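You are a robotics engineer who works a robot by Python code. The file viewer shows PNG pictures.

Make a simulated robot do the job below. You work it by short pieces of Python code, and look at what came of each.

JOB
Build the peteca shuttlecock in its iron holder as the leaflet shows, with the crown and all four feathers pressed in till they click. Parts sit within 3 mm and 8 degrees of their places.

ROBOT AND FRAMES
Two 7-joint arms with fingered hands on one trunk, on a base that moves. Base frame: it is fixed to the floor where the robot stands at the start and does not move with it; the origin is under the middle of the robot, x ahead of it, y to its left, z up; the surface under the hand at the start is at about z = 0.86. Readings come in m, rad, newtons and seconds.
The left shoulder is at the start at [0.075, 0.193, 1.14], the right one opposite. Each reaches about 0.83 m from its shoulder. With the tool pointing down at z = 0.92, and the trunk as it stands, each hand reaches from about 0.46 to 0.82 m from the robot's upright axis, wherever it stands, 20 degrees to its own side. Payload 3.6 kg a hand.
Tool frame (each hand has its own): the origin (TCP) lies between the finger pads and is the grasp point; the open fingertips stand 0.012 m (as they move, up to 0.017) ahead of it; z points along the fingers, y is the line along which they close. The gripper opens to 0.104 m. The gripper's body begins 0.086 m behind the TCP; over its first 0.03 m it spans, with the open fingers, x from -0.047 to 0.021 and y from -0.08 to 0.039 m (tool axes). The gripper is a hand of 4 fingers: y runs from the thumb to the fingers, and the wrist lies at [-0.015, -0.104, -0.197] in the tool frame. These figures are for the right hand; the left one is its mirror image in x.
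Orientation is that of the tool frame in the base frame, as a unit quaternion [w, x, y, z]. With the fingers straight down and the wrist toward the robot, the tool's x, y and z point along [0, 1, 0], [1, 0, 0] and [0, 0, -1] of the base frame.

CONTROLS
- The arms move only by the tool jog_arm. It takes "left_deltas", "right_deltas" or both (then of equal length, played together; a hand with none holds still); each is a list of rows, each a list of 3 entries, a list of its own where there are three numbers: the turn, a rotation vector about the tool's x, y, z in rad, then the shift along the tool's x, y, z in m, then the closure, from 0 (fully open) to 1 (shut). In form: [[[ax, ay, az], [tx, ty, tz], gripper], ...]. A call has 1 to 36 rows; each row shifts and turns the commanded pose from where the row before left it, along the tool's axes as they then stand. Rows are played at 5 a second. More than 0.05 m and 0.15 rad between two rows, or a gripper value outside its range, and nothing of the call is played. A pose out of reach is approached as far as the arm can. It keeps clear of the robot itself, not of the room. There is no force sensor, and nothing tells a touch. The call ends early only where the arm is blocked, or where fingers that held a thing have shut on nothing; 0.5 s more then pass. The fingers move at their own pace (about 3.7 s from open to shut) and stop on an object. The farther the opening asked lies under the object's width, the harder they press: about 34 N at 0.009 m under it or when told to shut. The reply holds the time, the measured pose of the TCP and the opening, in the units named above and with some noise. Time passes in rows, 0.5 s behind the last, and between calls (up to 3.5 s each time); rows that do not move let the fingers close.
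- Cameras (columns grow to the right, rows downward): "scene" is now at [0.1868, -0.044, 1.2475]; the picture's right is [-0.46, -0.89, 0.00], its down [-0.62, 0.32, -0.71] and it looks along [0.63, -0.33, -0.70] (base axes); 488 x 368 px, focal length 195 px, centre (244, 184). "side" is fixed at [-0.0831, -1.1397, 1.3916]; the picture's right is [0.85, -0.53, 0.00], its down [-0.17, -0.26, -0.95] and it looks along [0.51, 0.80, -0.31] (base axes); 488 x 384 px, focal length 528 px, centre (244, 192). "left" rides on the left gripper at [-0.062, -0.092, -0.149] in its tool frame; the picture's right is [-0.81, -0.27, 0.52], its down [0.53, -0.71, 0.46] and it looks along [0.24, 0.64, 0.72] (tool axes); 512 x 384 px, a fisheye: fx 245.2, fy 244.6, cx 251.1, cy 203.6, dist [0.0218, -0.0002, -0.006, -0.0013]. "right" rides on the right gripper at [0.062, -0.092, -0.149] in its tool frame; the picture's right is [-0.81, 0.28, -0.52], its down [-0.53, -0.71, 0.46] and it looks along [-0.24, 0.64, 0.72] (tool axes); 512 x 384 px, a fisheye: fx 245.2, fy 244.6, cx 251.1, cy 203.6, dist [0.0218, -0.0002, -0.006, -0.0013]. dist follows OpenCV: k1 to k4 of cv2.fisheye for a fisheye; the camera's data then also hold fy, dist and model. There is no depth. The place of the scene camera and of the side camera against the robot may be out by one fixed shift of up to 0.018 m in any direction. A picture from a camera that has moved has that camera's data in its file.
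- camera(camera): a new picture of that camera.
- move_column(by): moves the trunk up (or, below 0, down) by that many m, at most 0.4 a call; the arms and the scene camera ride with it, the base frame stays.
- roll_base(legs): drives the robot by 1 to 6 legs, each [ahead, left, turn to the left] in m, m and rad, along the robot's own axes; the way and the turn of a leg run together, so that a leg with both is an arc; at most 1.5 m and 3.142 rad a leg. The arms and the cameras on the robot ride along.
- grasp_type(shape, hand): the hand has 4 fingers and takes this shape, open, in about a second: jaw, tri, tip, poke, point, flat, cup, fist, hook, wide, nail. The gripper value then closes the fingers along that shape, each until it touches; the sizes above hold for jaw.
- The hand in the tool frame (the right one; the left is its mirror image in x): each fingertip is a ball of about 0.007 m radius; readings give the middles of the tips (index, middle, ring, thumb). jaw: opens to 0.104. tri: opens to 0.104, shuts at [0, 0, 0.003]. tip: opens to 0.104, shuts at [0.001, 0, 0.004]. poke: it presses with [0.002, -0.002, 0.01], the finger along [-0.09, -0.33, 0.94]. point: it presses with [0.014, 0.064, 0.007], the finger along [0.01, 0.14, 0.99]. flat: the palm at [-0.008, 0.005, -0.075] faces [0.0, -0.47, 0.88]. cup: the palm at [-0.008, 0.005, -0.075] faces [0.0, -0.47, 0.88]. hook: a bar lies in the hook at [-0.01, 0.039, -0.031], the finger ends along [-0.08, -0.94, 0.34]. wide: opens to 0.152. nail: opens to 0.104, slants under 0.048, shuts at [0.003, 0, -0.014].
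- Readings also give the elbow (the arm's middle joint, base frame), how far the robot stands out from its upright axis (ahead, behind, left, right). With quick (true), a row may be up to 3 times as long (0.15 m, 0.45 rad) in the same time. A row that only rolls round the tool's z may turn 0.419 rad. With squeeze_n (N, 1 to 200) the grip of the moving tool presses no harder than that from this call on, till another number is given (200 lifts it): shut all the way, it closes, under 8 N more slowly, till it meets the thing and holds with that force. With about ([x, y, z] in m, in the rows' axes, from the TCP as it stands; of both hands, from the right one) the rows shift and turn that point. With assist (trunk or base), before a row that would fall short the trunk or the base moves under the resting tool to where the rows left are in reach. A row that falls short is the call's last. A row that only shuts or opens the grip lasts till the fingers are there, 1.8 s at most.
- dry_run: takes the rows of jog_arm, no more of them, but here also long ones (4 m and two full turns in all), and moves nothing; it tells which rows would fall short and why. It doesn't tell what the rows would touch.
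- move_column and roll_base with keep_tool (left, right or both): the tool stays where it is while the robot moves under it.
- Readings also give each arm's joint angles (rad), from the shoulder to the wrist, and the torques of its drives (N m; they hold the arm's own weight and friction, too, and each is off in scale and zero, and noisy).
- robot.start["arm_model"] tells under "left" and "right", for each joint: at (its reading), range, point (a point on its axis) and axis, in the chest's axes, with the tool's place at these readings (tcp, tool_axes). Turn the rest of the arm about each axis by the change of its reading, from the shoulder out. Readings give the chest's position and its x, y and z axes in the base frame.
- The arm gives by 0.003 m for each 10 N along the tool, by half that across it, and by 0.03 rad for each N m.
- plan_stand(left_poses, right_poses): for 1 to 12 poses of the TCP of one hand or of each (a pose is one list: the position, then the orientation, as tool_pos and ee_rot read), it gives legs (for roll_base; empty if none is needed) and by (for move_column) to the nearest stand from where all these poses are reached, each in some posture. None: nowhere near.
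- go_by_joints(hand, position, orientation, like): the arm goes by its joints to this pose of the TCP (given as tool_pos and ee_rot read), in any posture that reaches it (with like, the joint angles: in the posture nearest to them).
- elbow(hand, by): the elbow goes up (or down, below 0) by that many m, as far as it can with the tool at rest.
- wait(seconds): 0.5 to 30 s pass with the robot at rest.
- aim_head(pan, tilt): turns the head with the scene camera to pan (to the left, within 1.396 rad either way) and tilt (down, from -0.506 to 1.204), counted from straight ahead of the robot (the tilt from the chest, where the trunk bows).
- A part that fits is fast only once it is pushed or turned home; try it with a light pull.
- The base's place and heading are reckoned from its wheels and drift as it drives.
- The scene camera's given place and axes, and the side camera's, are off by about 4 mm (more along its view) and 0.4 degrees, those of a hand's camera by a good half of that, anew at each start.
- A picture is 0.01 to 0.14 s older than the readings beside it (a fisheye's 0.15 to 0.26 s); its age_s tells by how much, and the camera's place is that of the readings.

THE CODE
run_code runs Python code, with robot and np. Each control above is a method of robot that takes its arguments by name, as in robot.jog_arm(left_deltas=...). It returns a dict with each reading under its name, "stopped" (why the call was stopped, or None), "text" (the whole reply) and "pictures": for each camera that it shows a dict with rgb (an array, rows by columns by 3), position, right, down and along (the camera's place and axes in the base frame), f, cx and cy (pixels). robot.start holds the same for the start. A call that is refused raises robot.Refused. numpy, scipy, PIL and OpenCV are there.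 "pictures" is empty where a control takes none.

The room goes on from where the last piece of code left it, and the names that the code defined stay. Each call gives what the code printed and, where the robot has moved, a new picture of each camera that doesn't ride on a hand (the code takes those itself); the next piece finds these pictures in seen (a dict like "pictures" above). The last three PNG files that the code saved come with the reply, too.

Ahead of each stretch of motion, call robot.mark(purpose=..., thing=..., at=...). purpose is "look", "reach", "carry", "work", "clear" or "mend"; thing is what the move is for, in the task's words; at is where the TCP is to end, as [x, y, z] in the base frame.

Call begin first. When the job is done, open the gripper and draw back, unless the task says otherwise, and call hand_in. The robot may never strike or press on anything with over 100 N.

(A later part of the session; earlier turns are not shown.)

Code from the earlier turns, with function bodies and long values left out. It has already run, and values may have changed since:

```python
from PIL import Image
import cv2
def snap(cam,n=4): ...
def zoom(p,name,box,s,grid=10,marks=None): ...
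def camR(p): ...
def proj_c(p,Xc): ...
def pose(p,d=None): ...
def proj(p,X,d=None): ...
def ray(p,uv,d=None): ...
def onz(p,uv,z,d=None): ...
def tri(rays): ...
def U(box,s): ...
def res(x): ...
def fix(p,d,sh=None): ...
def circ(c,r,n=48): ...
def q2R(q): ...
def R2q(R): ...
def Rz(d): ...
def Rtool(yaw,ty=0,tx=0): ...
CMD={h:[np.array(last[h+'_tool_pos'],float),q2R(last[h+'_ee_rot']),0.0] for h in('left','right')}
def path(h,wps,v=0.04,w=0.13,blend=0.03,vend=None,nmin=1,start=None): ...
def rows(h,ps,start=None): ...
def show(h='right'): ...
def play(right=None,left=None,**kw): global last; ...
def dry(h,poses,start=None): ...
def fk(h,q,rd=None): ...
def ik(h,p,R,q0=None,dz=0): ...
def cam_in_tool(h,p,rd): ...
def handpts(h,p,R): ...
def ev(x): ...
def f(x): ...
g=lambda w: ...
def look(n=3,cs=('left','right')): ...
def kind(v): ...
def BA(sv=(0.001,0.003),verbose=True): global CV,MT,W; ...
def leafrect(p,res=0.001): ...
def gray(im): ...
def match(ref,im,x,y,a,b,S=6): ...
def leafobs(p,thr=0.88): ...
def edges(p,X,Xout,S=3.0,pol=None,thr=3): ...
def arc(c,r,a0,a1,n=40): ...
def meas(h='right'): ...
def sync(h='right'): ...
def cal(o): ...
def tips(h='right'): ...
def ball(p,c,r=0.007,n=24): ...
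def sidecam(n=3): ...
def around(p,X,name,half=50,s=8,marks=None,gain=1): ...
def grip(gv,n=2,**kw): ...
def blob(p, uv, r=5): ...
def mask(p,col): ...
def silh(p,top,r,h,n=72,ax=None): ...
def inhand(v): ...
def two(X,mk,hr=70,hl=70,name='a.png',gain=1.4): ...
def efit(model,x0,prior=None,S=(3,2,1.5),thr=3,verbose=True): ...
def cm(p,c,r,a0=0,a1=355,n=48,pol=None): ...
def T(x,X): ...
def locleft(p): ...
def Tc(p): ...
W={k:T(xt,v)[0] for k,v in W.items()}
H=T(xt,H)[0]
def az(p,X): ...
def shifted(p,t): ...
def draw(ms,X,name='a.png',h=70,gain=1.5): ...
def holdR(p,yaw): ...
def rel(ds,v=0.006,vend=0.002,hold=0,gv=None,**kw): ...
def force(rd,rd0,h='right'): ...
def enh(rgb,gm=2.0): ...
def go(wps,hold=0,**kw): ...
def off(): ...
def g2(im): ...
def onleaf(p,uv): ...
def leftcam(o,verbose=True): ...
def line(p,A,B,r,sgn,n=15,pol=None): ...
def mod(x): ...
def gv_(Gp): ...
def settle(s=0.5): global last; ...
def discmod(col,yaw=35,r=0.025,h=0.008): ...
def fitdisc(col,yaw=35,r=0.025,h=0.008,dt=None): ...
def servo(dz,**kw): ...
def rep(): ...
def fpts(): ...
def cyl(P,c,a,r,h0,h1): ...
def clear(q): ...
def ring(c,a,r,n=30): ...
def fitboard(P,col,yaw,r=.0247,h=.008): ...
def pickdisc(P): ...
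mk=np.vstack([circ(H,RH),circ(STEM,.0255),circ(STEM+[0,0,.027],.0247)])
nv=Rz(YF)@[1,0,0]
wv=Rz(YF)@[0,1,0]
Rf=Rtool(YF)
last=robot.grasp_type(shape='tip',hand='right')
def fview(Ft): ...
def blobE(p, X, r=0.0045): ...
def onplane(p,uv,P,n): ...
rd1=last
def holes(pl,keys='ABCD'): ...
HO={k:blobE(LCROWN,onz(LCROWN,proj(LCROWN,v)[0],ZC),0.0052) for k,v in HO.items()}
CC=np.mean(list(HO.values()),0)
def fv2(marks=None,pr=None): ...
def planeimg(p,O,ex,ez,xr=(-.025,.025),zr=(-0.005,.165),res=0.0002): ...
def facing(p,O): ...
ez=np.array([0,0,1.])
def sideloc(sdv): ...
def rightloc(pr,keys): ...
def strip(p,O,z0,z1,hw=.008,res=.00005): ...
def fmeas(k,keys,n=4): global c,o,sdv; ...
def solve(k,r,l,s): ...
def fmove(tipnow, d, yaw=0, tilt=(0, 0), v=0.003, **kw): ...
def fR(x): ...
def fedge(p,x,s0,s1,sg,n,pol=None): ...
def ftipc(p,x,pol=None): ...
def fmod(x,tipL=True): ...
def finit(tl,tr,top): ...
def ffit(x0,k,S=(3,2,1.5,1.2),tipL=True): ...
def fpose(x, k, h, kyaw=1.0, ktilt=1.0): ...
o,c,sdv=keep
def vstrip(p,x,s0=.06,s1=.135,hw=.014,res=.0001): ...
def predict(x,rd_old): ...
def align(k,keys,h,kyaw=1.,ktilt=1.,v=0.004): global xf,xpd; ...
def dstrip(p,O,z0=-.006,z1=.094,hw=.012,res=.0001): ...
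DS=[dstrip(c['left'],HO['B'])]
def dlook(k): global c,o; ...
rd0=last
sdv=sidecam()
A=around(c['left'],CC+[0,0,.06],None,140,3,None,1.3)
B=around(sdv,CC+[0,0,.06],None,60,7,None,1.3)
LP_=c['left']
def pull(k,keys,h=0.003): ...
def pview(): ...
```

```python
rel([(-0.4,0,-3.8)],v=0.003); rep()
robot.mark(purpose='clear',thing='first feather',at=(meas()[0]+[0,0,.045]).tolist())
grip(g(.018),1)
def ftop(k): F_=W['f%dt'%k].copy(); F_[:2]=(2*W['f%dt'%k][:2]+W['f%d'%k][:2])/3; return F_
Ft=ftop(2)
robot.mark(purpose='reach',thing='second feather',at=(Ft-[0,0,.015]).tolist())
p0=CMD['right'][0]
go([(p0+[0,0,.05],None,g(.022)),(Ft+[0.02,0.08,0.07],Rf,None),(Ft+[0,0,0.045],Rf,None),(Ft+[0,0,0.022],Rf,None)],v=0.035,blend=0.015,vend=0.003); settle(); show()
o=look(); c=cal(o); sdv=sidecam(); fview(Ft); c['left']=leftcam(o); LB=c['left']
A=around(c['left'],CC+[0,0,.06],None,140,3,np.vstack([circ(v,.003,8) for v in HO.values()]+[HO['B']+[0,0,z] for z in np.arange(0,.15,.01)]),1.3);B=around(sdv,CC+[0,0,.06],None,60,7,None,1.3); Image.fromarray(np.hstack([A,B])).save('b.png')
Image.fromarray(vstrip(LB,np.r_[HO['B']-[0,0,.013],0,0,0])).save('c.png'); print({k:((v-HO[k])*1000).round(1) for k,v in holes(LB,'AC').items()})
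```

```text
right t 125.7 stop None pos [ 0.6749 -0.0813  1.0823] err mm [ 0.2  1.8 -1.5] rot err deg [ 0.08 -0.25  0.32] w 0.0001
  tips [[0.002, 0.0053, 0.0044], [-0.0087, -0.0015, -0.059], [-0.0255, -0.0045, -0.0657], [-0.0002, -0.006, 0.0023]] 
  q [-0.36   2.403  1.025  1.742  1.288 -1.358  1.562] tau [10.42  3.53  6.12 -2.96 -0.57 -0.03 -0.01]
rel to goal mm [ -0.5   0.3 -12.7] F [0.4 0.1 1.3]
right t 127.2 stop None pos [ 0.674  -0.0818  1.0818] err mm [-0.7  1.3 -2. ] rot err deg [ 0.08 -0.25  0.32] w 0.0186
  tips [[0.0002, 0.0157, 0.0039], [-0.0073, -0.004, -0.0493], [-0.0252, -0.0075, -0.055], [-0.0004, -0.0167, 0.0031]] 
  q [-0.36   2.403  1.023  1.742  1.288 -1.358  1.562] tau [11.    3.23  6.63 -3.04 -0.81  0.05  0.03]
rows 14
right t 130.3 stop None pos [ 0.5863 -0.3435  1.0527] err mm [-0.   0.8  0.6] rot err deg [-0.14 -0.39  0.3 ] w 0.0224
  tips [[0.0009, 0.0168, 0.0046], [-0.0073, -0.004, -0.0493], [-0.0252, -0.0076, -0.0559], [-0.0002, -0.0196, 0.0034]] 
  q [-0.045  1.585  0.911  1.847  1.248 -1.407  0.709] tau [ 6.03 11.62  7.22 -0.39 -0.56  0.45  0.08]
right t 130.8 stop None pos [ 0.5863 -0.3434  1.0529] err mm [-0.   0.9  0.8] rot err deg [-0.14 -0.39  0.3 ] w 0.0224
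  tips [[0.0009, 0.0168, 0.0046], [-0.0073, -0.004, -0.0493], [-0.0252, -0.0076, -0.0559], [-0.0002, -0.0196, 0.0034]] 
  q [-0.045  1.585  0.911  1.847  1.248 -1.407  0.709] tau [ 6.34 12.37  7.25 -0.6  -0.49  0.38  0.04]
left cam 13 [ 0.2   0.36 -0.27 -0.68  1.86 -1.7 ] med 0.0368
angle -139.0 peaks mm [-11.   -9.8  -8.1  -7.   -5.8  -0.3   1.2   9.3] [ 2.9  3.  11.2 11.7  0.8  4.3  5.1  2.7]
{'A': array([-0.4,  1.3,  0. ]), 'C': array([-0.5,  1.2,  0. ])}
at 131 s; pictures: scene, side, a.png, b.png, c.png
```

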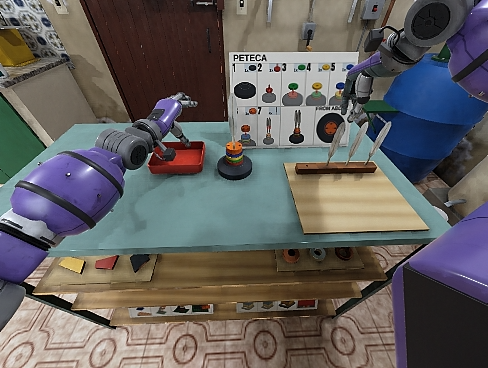

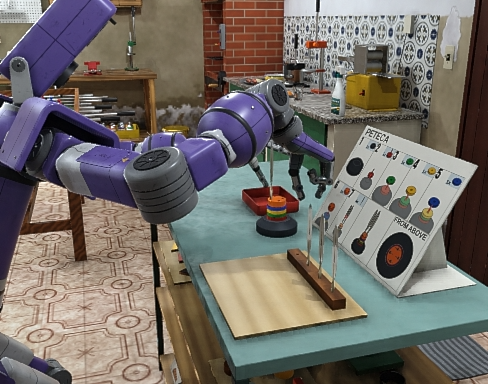

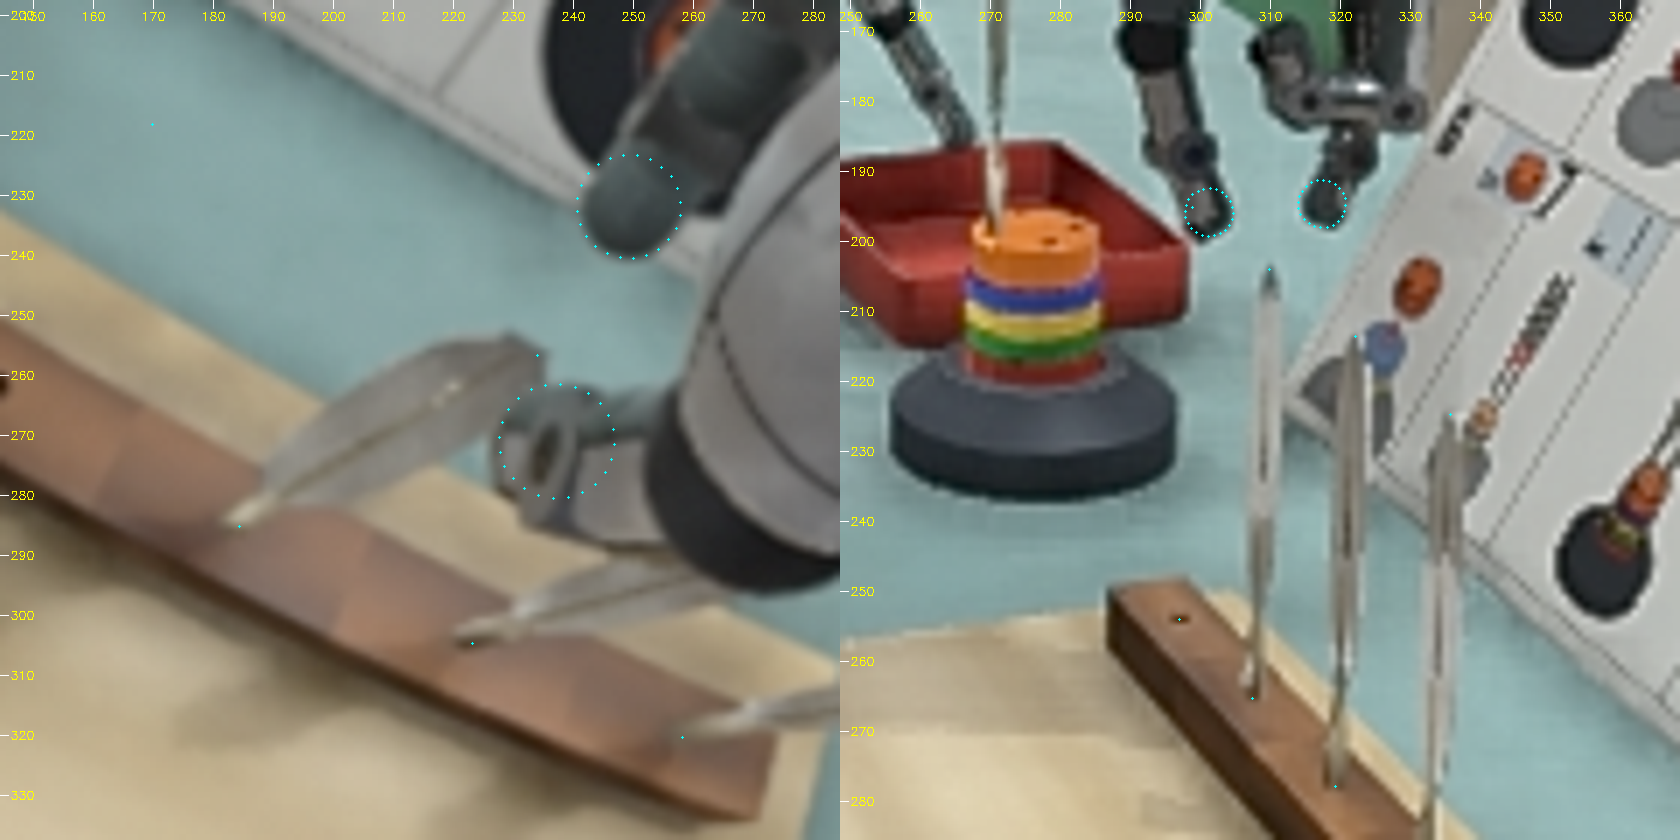

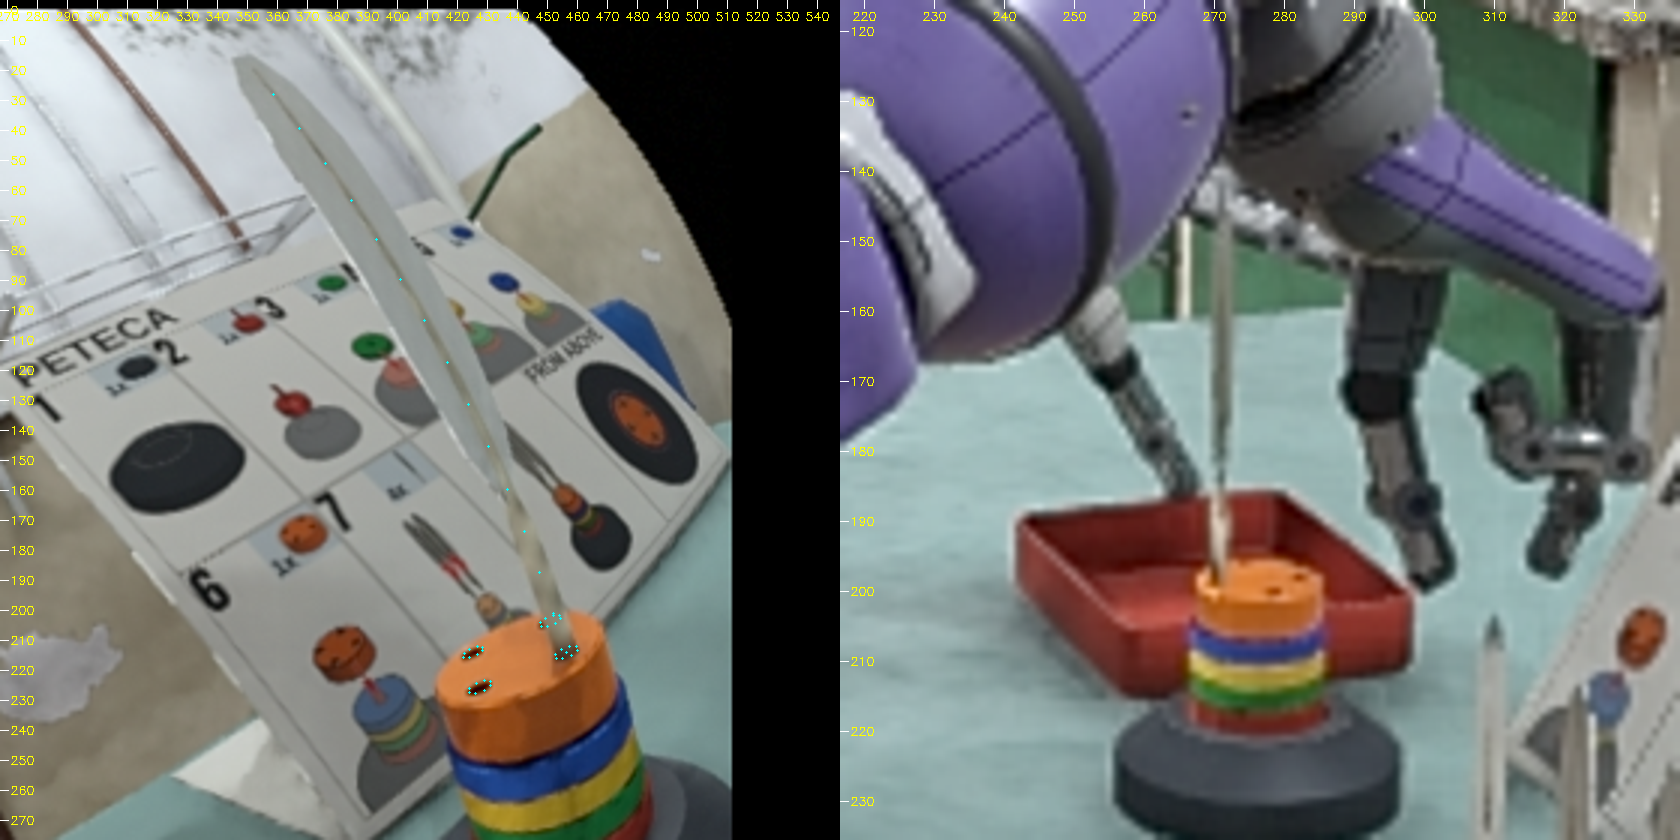

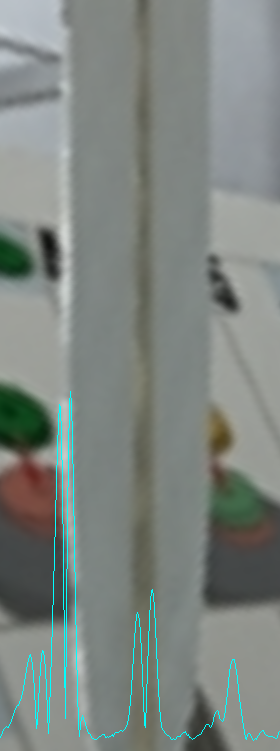

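```python
d=np.mean([v-HO[k] for k,v in holes(LB,'AC').items()],0); HO={k:v+0.8*d for k,v in HO.items()}; CC=CC+0.8*d
def pickfeather(P,name,k,sq=10):
    global rd1
    rd1=last; p=CMD['right'][0]+P-meas()[0]
    go([(p+[0,0,.022],None,g(.02)),(p,None,g(.014))],v=0.012,vend=0.003,blend=0.004)
    print('off n,w',(meas()[0]-P)@nv*1000,(meas()[0]-P)@wv*1000)
    grip(1.0,2,squeeze_n=sq); print(force(last,rd1))
    robot.mark(purpose='carry',thing=name,at=(HO[k]+[0,0,0.133]).tolist())
    rel([(0,0,35)],v=0.008,vend=0.006)
pickfeather(Ft+0.0003*wv-[0,0,0.016],'second feather','A')
o=look(2); c=cal(o); sdv=sidecam(); fview(Ft+[0,0,.02])
```

```text
rows 6
right t 132.5 stop None pos [ 0.5866 -0.3438  1.0141] err mm [0.2 1.1 0.9] rot err deg [-0.07 -0.48  0.3 ] w 0.0146
  tips [[0.0021, 0.005, 0.0014], [-0.0088, -0.0046, -0.0502], [-0.0251, -0.0067, -0.0575], [0.0006, -0.0076, -0.0006]] 
  q [-0.082  1.543  0.853  1.88   1.189 -1.328  0.738] tau [ 6.09 11.07  7.48 -0.31 -0.49  0.39  0.03]
off n,w 0.1301486161262196 0.2615297261936428
right t 134.5 stop None pos [ 0.5866 -0.3439  1.0142] err mm [0.2 1.  1. ] rot err deg [-0.14 -0.39  0.3 ] w 0.0071
  tips [[0.0016, 0.0069, 0.0032], [-0.0086, -0.0041, -0.0561], [-0.0244, -0.0051, -0.0631], [0.0006, -0.0047, 0.0009]] 
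  q [-0.082  1.543  0.853  1.88   1.189 -1.328  0.738] tau [ 6.1  11.4   7.34 -0.39 -0.49  0.38  0.03]
[-0.2222  0.0953  0.7102]
right t 136.1 stop None pos [ 0.5843 -0.3438  1.0484] err mm [-2.1  1.1  0.2] rot err deg [-0.14 -0.39  0.3 ] w 0.0071
  tips [[0.0016, 0.0069, 0.0032], [-0.0087, -0.0037, -0.0577], [-0.0251, -0.0042, -0.066], [0.0006, -0.0047, 0.0009]] 
  q [-0.03   1.578  0.892  1.854  1.241 -1.403  0.71 ] tau [ 6.25 12.48  7.38 -0.73 -0.49  0.34  0.03]
at 136 s; pictures: scene, side, a.png
```

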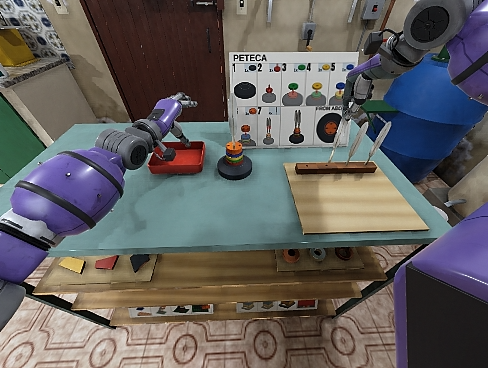

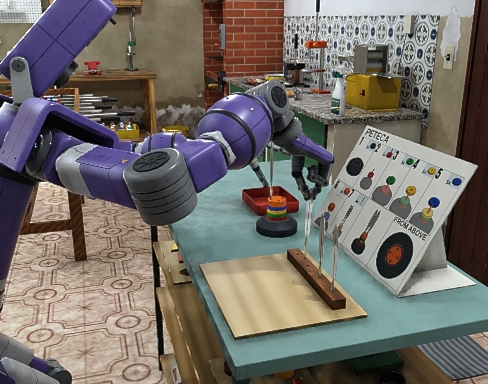

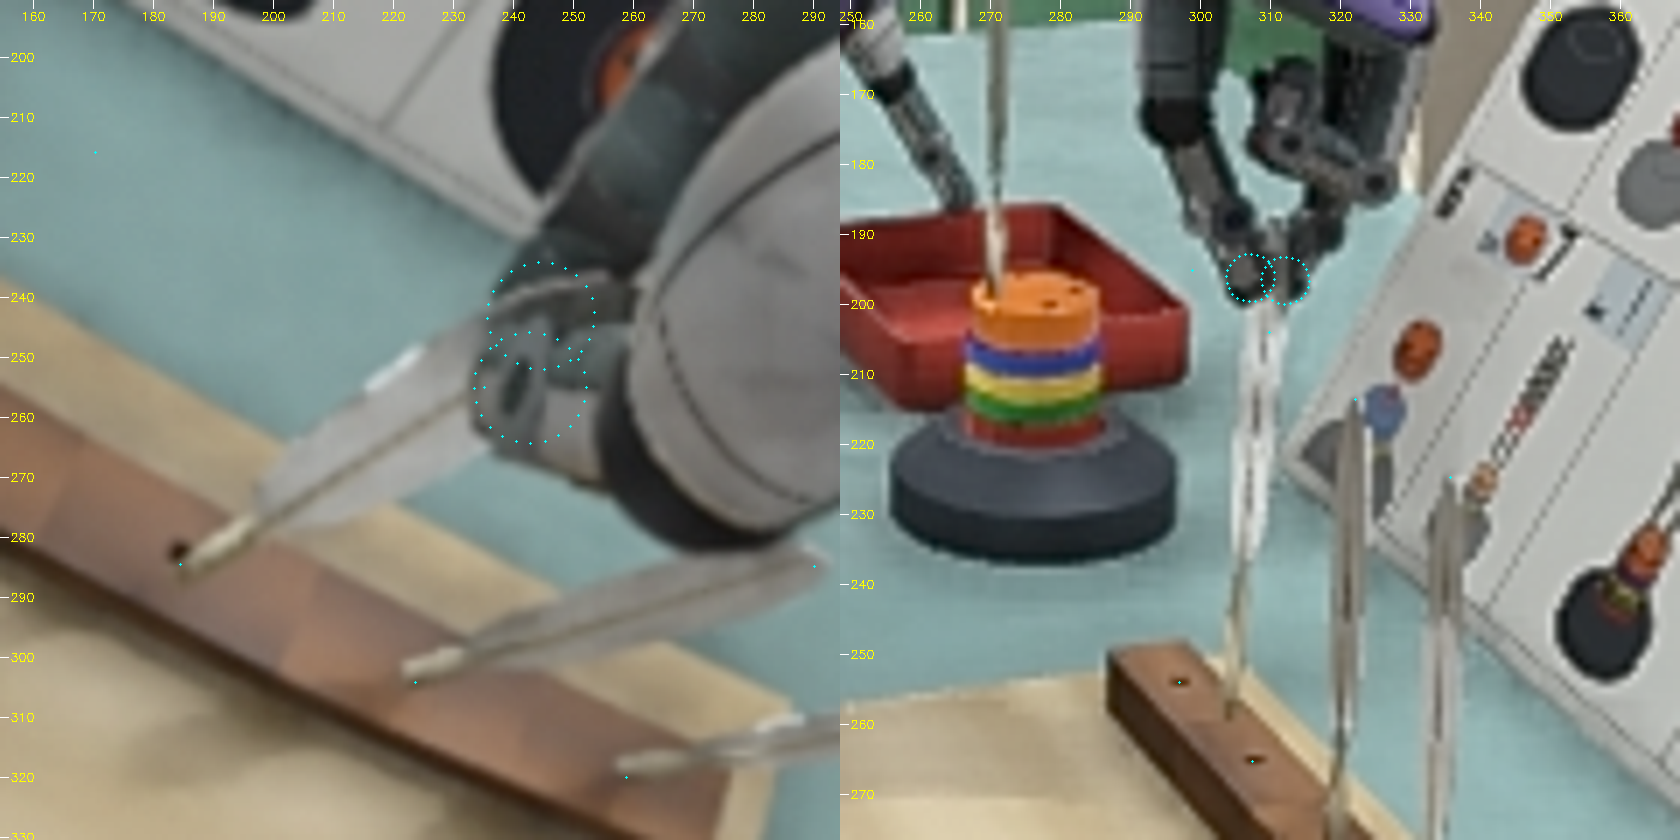

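```python
def rackpose(tr,ts,yaw=0):
    t,e=tri([ray(c['right'],tr),ray(sdv,ts)]); a=tips()[[0,3]].mean(0)-t; a/=np.linalg.norm(a); x=np.r_[t,-a[1],a[0],np.radians(yaw)]
    print('tip in tool',(meas()[1].T@(t-meas()[0])*1000).round(1),e,np.degrees(x[3:])); return x
xf=rackpose((184.7,286.3),(304.2,259.3),3)
Image.fromarray(np.hstack([vstrip(c['right'],xf),vstrip(sdv,xf)])).save('c.png')
p_,R_=fpose(xf,'A',0.008); rdo=o['rd']; p0=CMD['right'][0]
go([(p0+[0.015,0.05,0.05],None,None),(p_-0.05*wv+[0,0,0.02],R_,None),(p_+[0,0,0.016],R_,None),(p_,R_,None)],v=0.035,blend=0.02,vend=0.003); settle(); show()
xpd=predict(xf,rdo); print('pred',((xpd[:3]-HO['A'])*1000).round(1),np.degrees(xpd[3:]))
fmeas('A','C'); xf=ffit(xpd,'A')
```

```text
tip in tool [  3.   -4.5 144.5] [np.float64(0.000461285609794141), np.float64(0.0004612856097942079)] [0.933 1.933 3.   ]
angle -121.9 peaks mm [-9.7 -8.1 -1.1  1.   8.2] [3.1 1.6 3.9 3.9 2.4]
angle -25.0 peaks mm [-5.8 -1.3  1.2  5.4] [2.5 5.3 5.6 3.3]
rows 13
right t 139.2 stop None pos [ 0.7078 -0.0911  1.0963] err mm [-0.3 -0.6 -2.9] rot err deg [ 0.16 -0.05  0.1 ] w 0.0068
  tips [[0.0016, 0.0069, 0.0032], [-0.0087, -0.0037, -0.0577], [-0.0251, -0.0042, -0.066], [0.0014, -0.005, 0.0027]] 
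  q [-0.394  2.456  1.044  1.497  1.417 -1.299  1.262] tau [11.74  2.92  6.55 -3.03 -0.68  0.21  0.03]
right t 139.7 stop None pos [ 0.7077 -0.091   1.0962] err mm [-0.4 -0.5 -3. ] rot err deg [ 0.16 -0.05  0.1 ] w 0.0068
  tips [[0.0016, 0.0069, 0.0032], [-0.0087, -0.0037, -0.0577], [-0.0251, -0.0042, -0.066], [0.0014, -0.005, 0.0027]] 
  q [-0.394  2.456  1.044  1.497  1.417 -1.297  1.262] tau [11.68  3.27  6.48 -3.13 -0.7   0.17  0.01]
pred [ 1.3 -0.5  4.8] [0.4134 0.1689 0.2132]
side shift [0.1927 1.306 ]
right shift [ 0.26  0.93 -0.  ]
left holes [[0.3, -0.6]]
facing [[-0.77, -0.64], [-0.84, -0.54], [0.8, -0.6]]
efit [ 0.7077 -0.0889  0.9515 -0.0047  0.0045  0.1036] med px 0.295 n 190
tip rel hole mm [ 0.29 -0.09  4.69] tilt,yaw deg [-0.3  0.3  5.9] tip in tool [  3.1  -5.6 144.6]
at 140 s; pictures: scene, side, c.png, a.png, b.png
```

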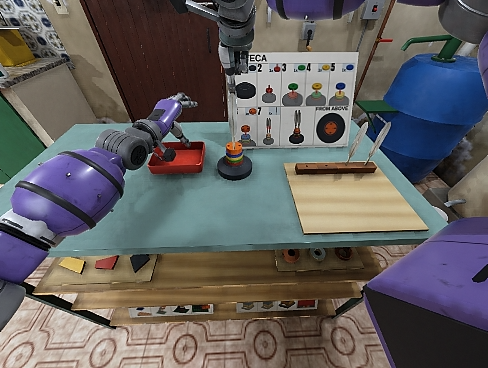

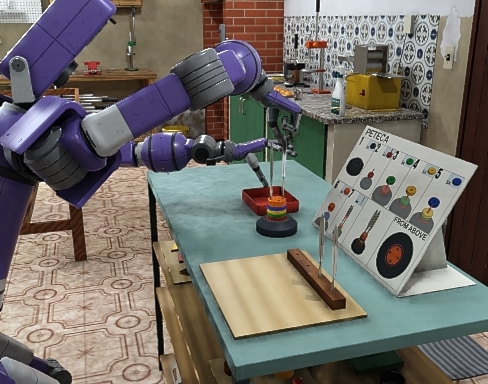

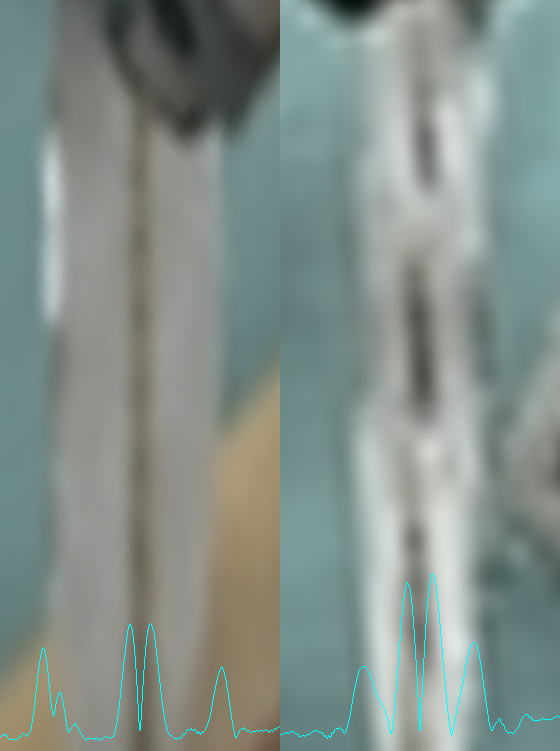

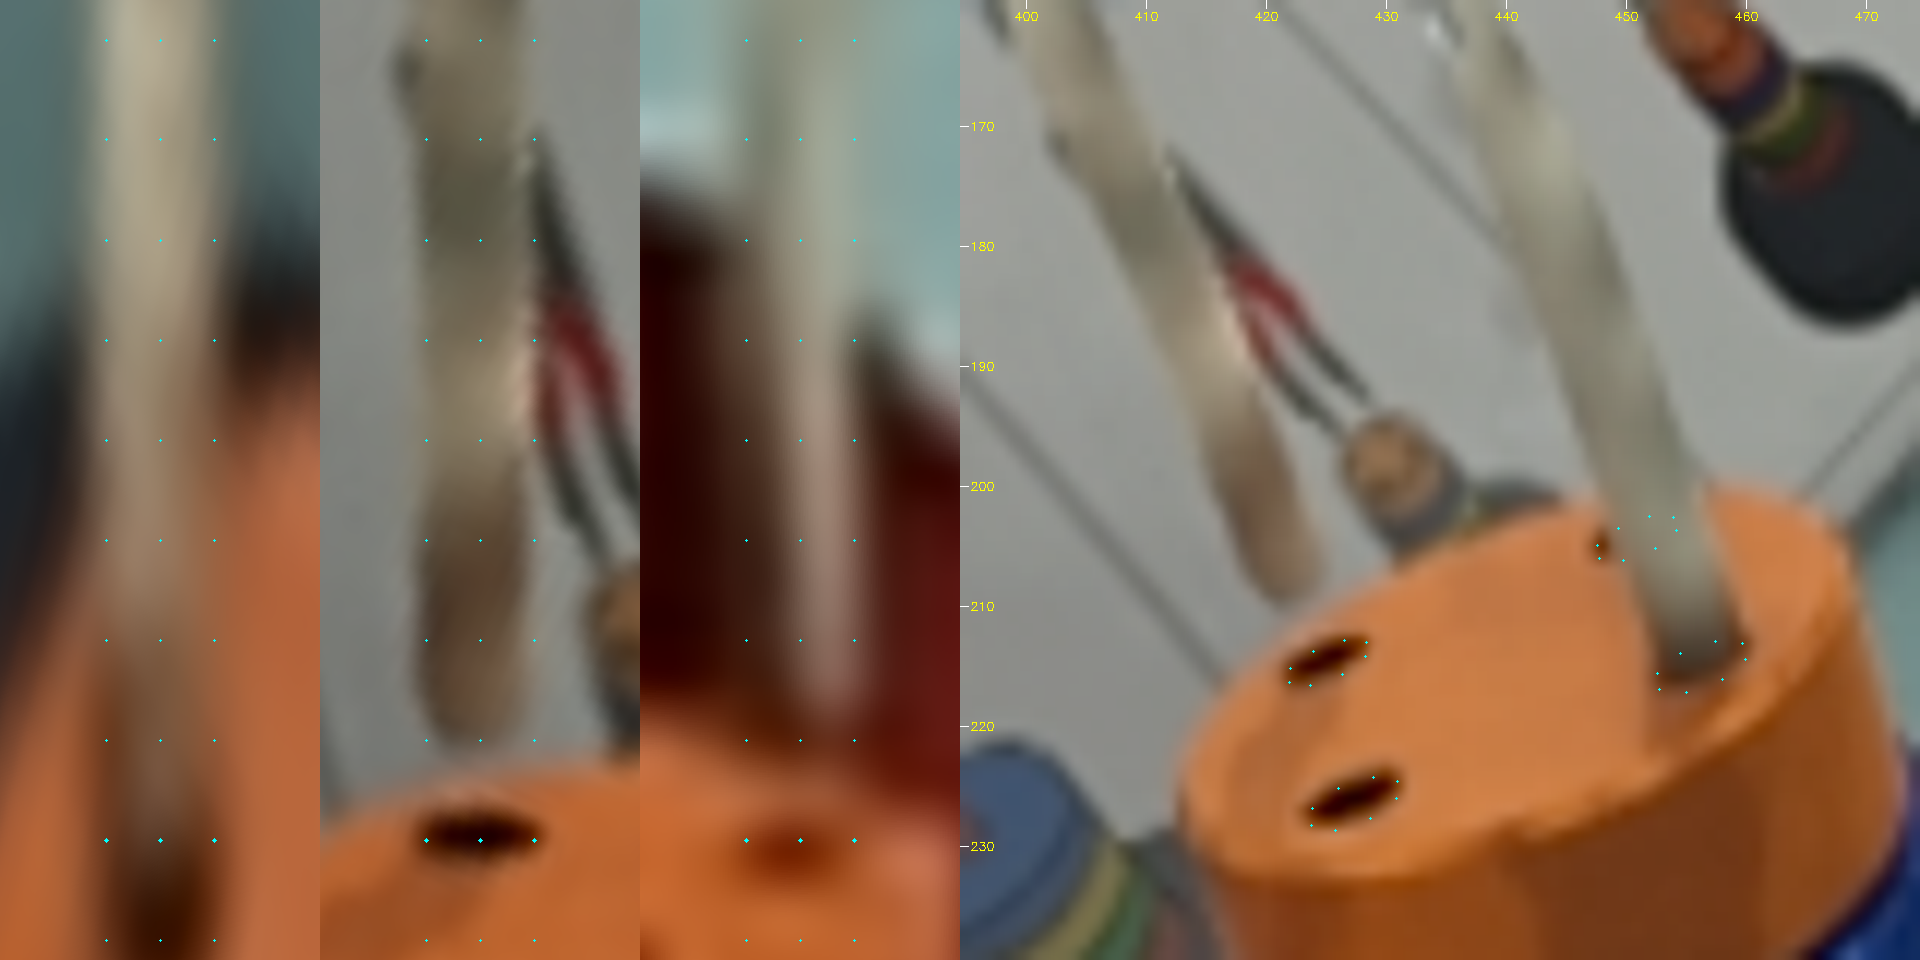

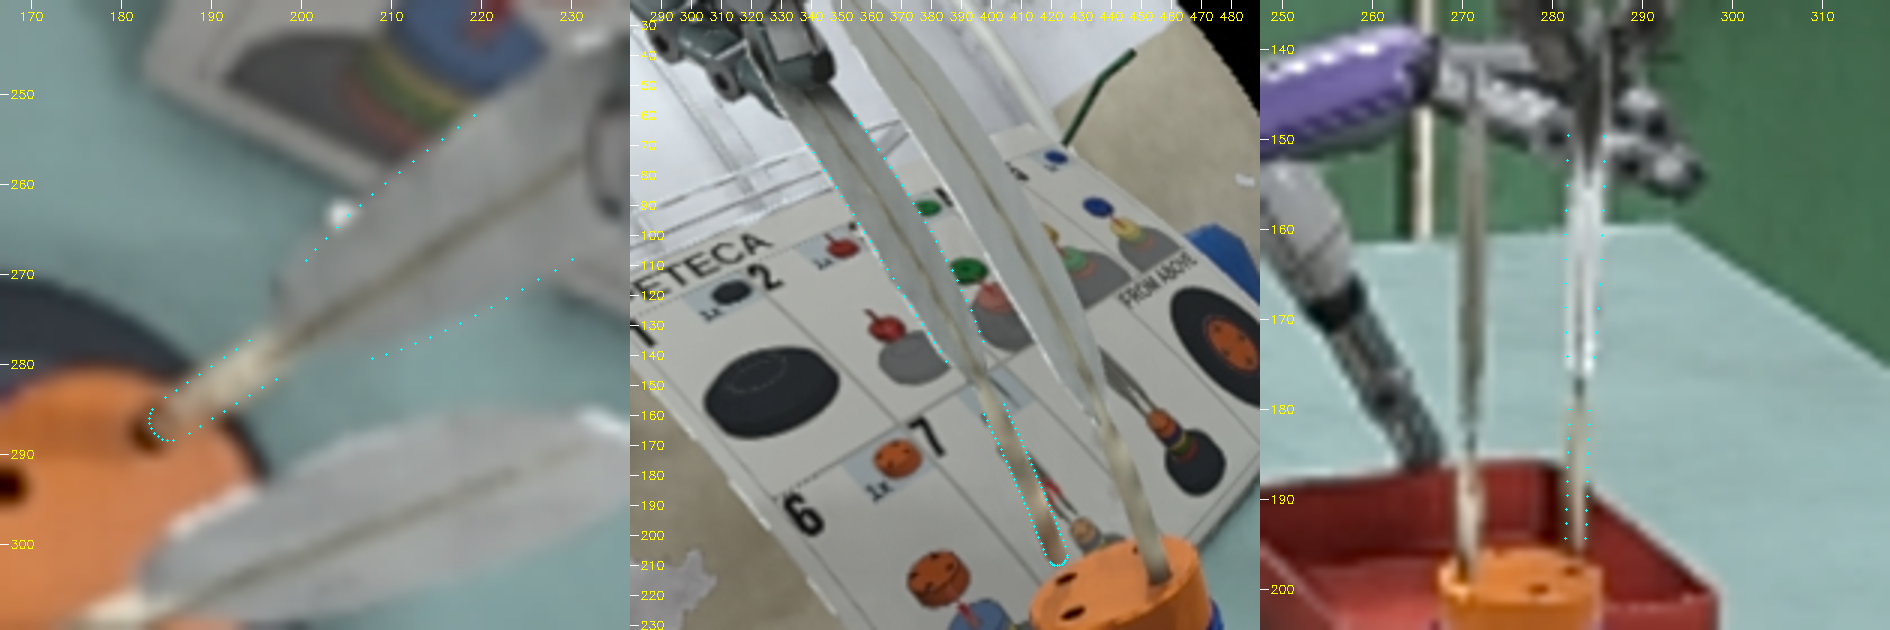

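```python
Image.fromarray(np.hstack([vstrip(c['right'],xf),vstrip(c['left'],xf)])).save('c.png')
rd0=last; goal=meas()[0]-(xf[:3]-HO['A']); xin=xf.copy(); rdin=last
robot.mark(purpose='work',thing='second feather',at=(goal-[0,0,.013]).tolist())
rel([(-0.2,0.1,-11.5)],v=0.003,vend=0.002); rep()
fmeas('A','C',2)
```

```text
angle -123.7 peaks mm [-8.7 -0.5  1.6  9. ] [6.  2.9 2.9 1.1]
angle -131.7 peaks mm [-11.2  -9.7  -8.5  -7.3  -0.2   1.2   7.3   8.5  12.7] [1.6 1.4 5.8 8.4 3.5 3.6 3.5 1.  2.2]
right t 140.9 stop None pos [ 0.7095 -0.0891  1.0865] err mm [ 1.6  1.3 -1.2] rot err deg [0.09 0.05 0.1 ] w 0.0068
  tips [[0.0016, 0.0069, 0.0032], [-0.0087, -0.0037, -0.0577], [-0.0251, -0.0042, -0.066], [0.0014, -0.005, 0.0027]] 
  q [-0.408  2.456  1.033  1.506  1.405 -1.279  1.279] tau [11.52  3.28  6.53 -3.07 -0.79  0.21  0.09]
rel to goal mm [ 2.1  1.8 -5. ] F [-0.6 -0.   0.2]
side shift [0.1854 1.2988]
right shift [ 0.12 -0.4  -0.  ]
left holes [[-0.1, 0.2]]
facing [[-0.78, -0.62], [-0.84, -0.54], [0.8, -0.6]]
at 141 s; pictures: scene, side, c.png, a.png
```

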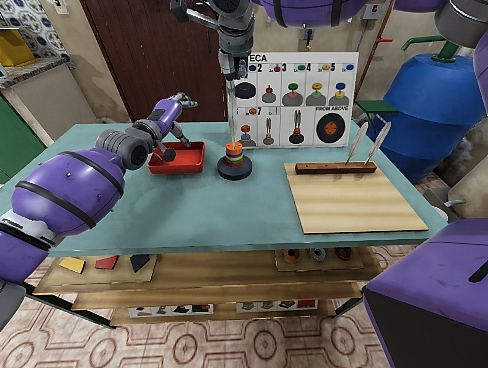

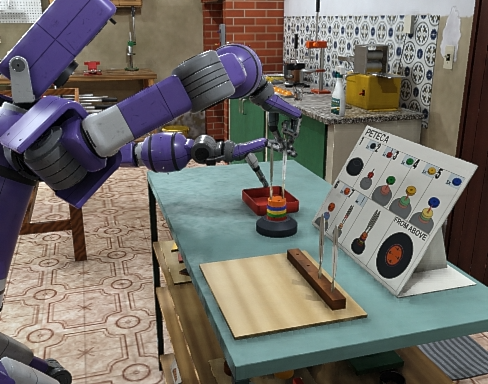

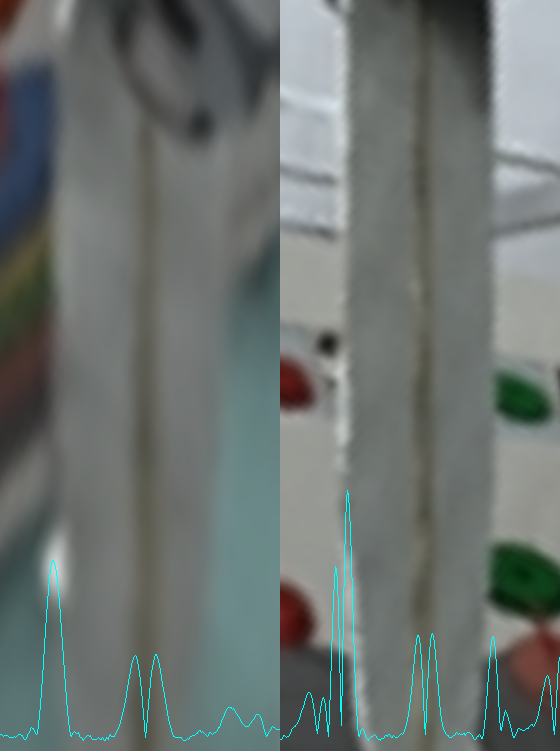

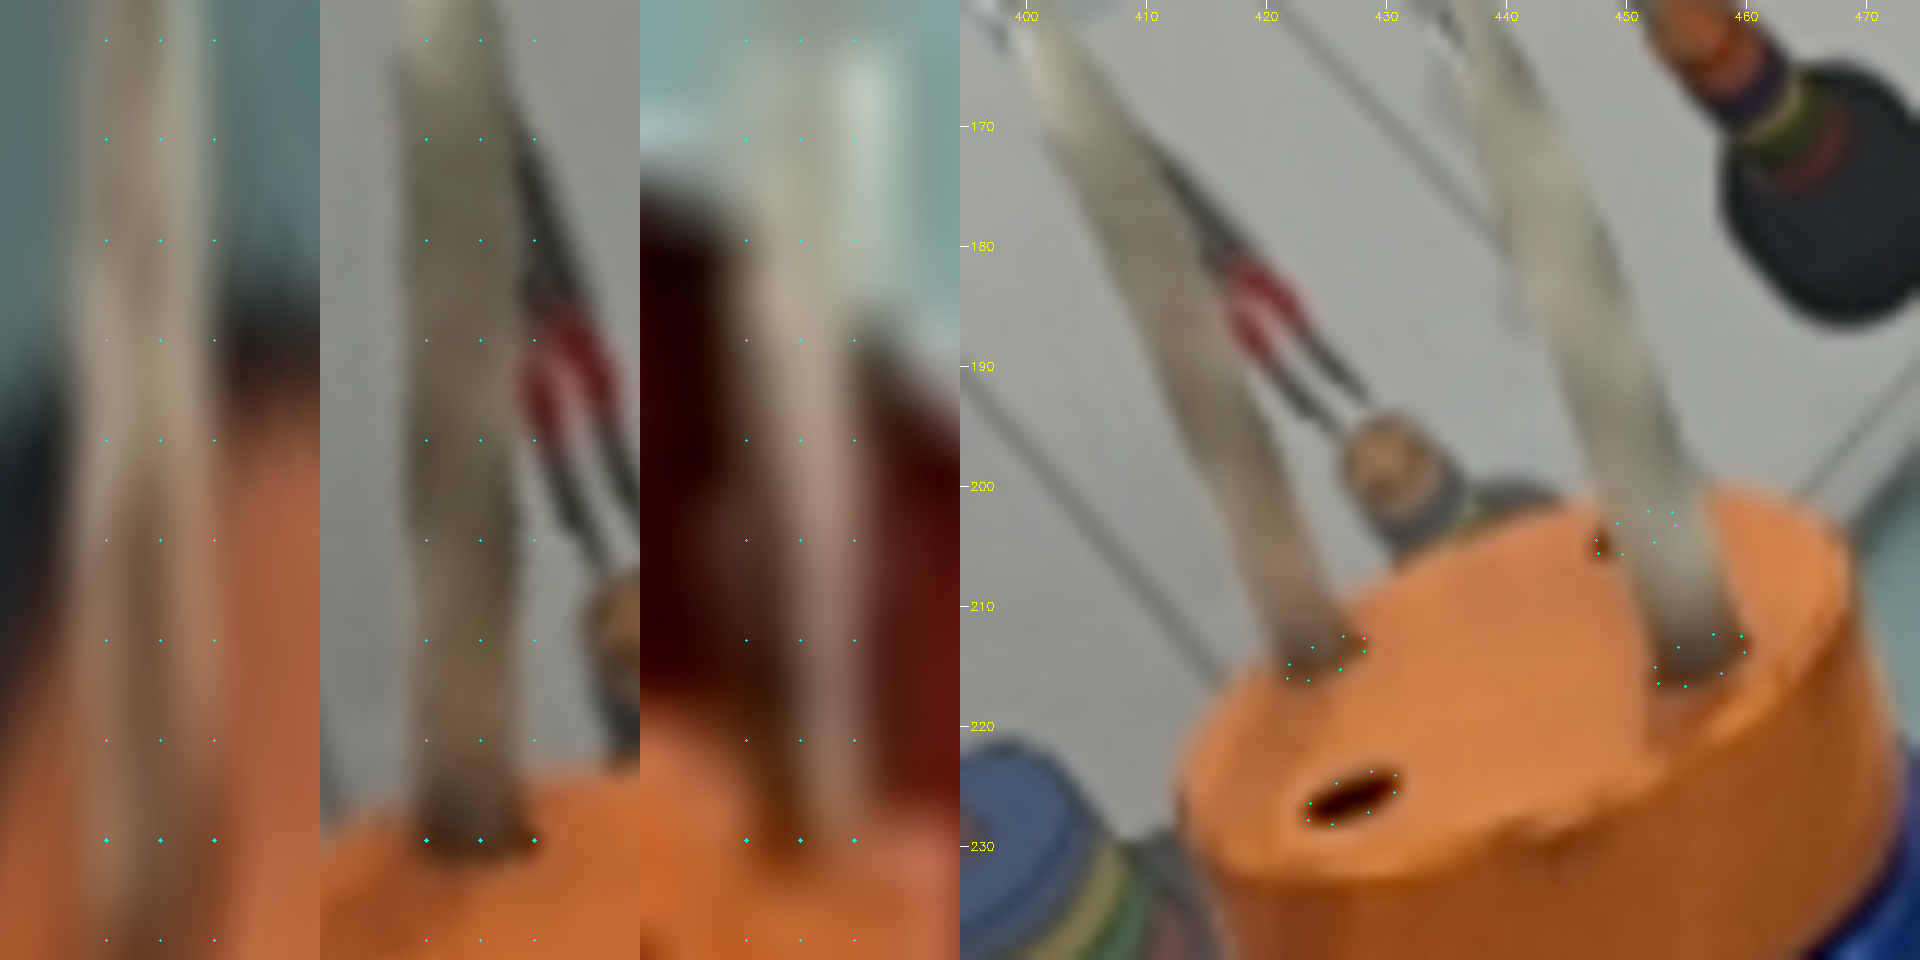

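```python
DS=[dstrip(c['left'],HO['A'])]; rd0=last
def press(k,dxy,yaw,dz):
    p,R,_=CMD['right']; Q=Rz(yaw); arm=meas()[0]-HO[k]; p1=p+Q@arm-arm+np.r_[dxy,-4]/1000
    go([(p1,Q@R,None),(p1-[0,0,(dz-4)/1000],None,None)],v=0.003,w=0.06,vend=0.002,blend=0.001); rep(); dlook(k)
press('A',[-1.3,-1.0],-4,15.5); LP_=c['left']
sdv=sidecam(); A=around(c['left'],CC+[0,0,.06],None,140,3,None,1.3);B=around(sdv,CC+[0,0,.09],None,60,7,None,1.3); Image.fromarray(np.hstack([A,B])).save('b.png')
```

```text
rows 7
right t 142.7 stop None pos [ 0.7056 -0.0888  1.0785] err mm [-0.9  2.8  6.3] rot err deg [-0.4 -0.2  0.2] w 0.0078
  tips [[0.0017, 0.0073, 0.0021], [-0.0087, -0.0037, -0.0577], [-0.0251, -0.0042, -0.066], [0.0007, -0.0044, 0.001]] 
  q [-0.415  2.475  1.012  1.517  1.384 -1.306  1.374] tau [ 6.8   2.14  3.06 -0.84  0.53 -0.17 -0.08]
rel to goal mm [ -1.8   2.1 -13. ] F [ 2.  -0.   9.2]
at 143 s; pictures: scene, side, a.png, b.png
```

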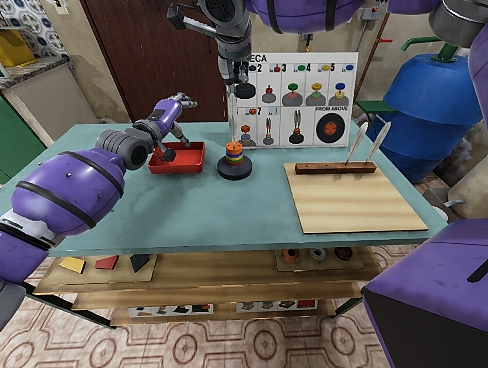

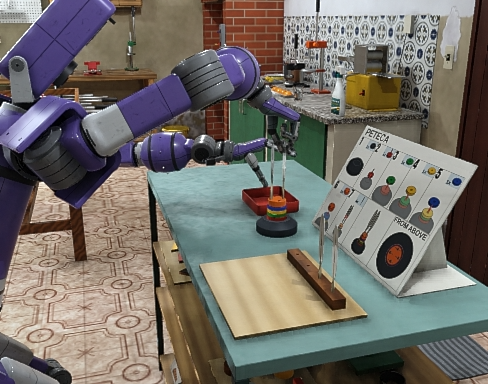

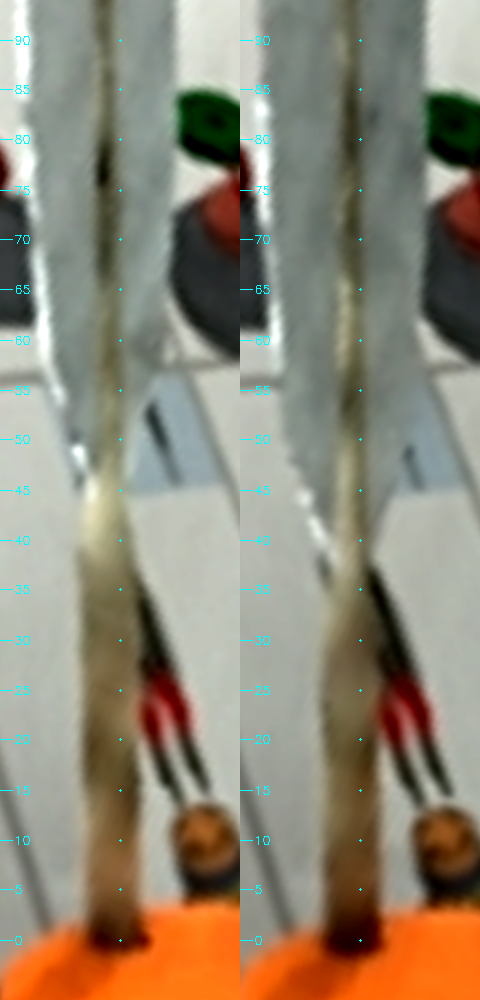

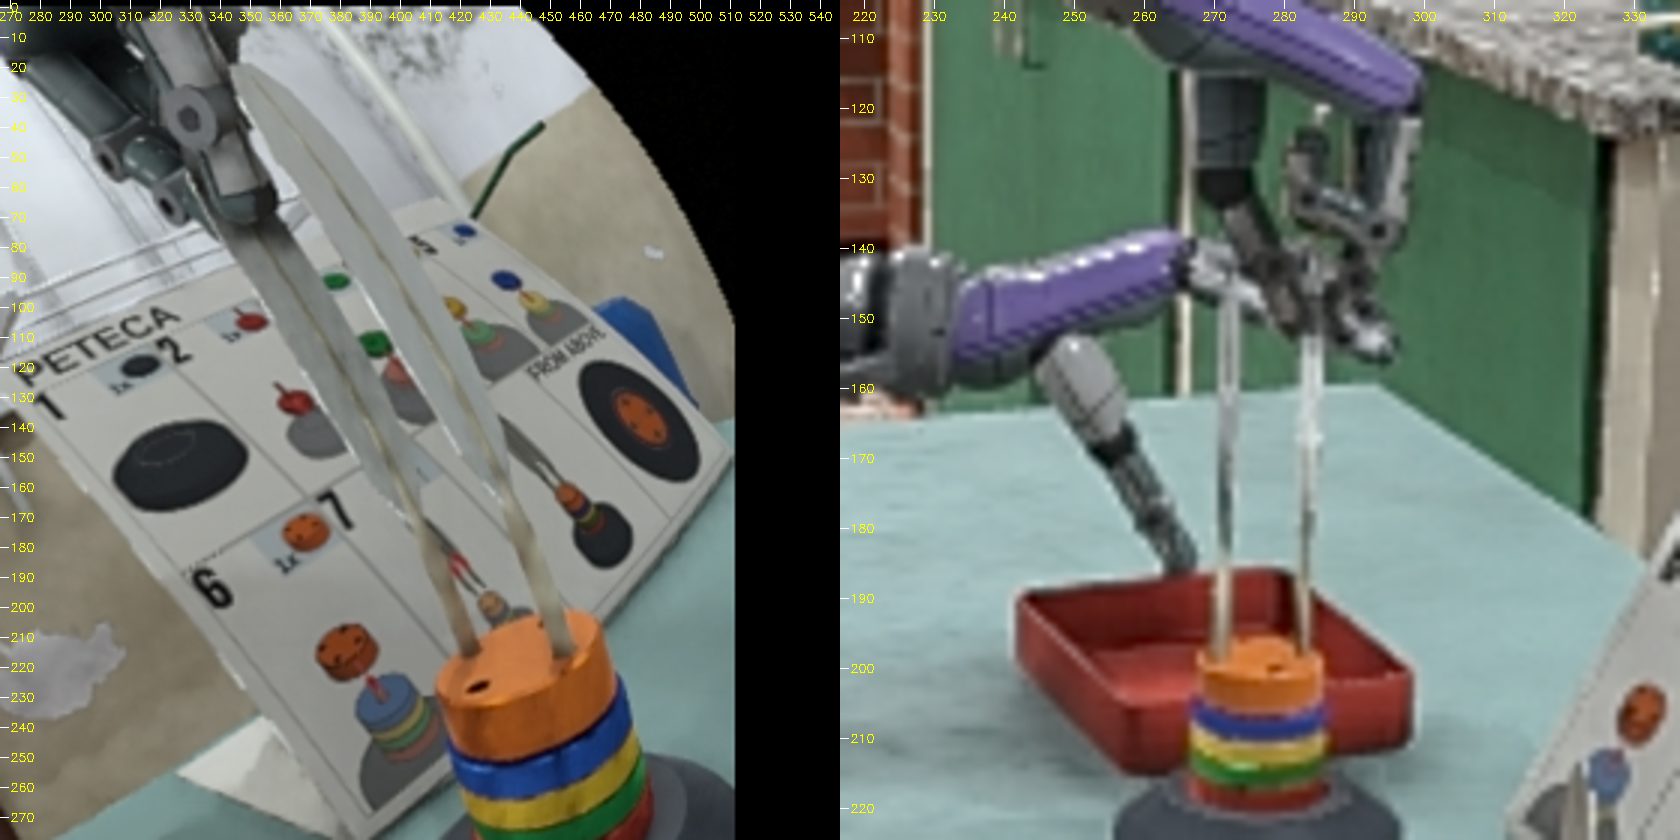

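```python
pull('A','C',0.0055)
```

```text
right t 144.0 stop None pos [ 0.708  -0.0891  1.0843] err mm [ 1.5  2.5 -0.7] rot err deg [ 0.05 -0.46  0.19] w 0.0073
  tips [[0.0017, 0.0073, 0.0021], [-0.0087, -0.0037, -0.0577], [-0.0251, -0.0042, -0.066], [0.0023, -0.0055, 0.0013]] 
  q [-0.407  2.482  1.016  1.499  1.403 -1.316  1.353] tau [11.99  3.45  6.58 -3.27 -0.77  0.15  0.02]
rel to goal mm [ 0.7  1.9 -7.2] F [ 0.5  0.4 -0.6]
at 145 s; pictures: scene, side, a.png, b.png
```

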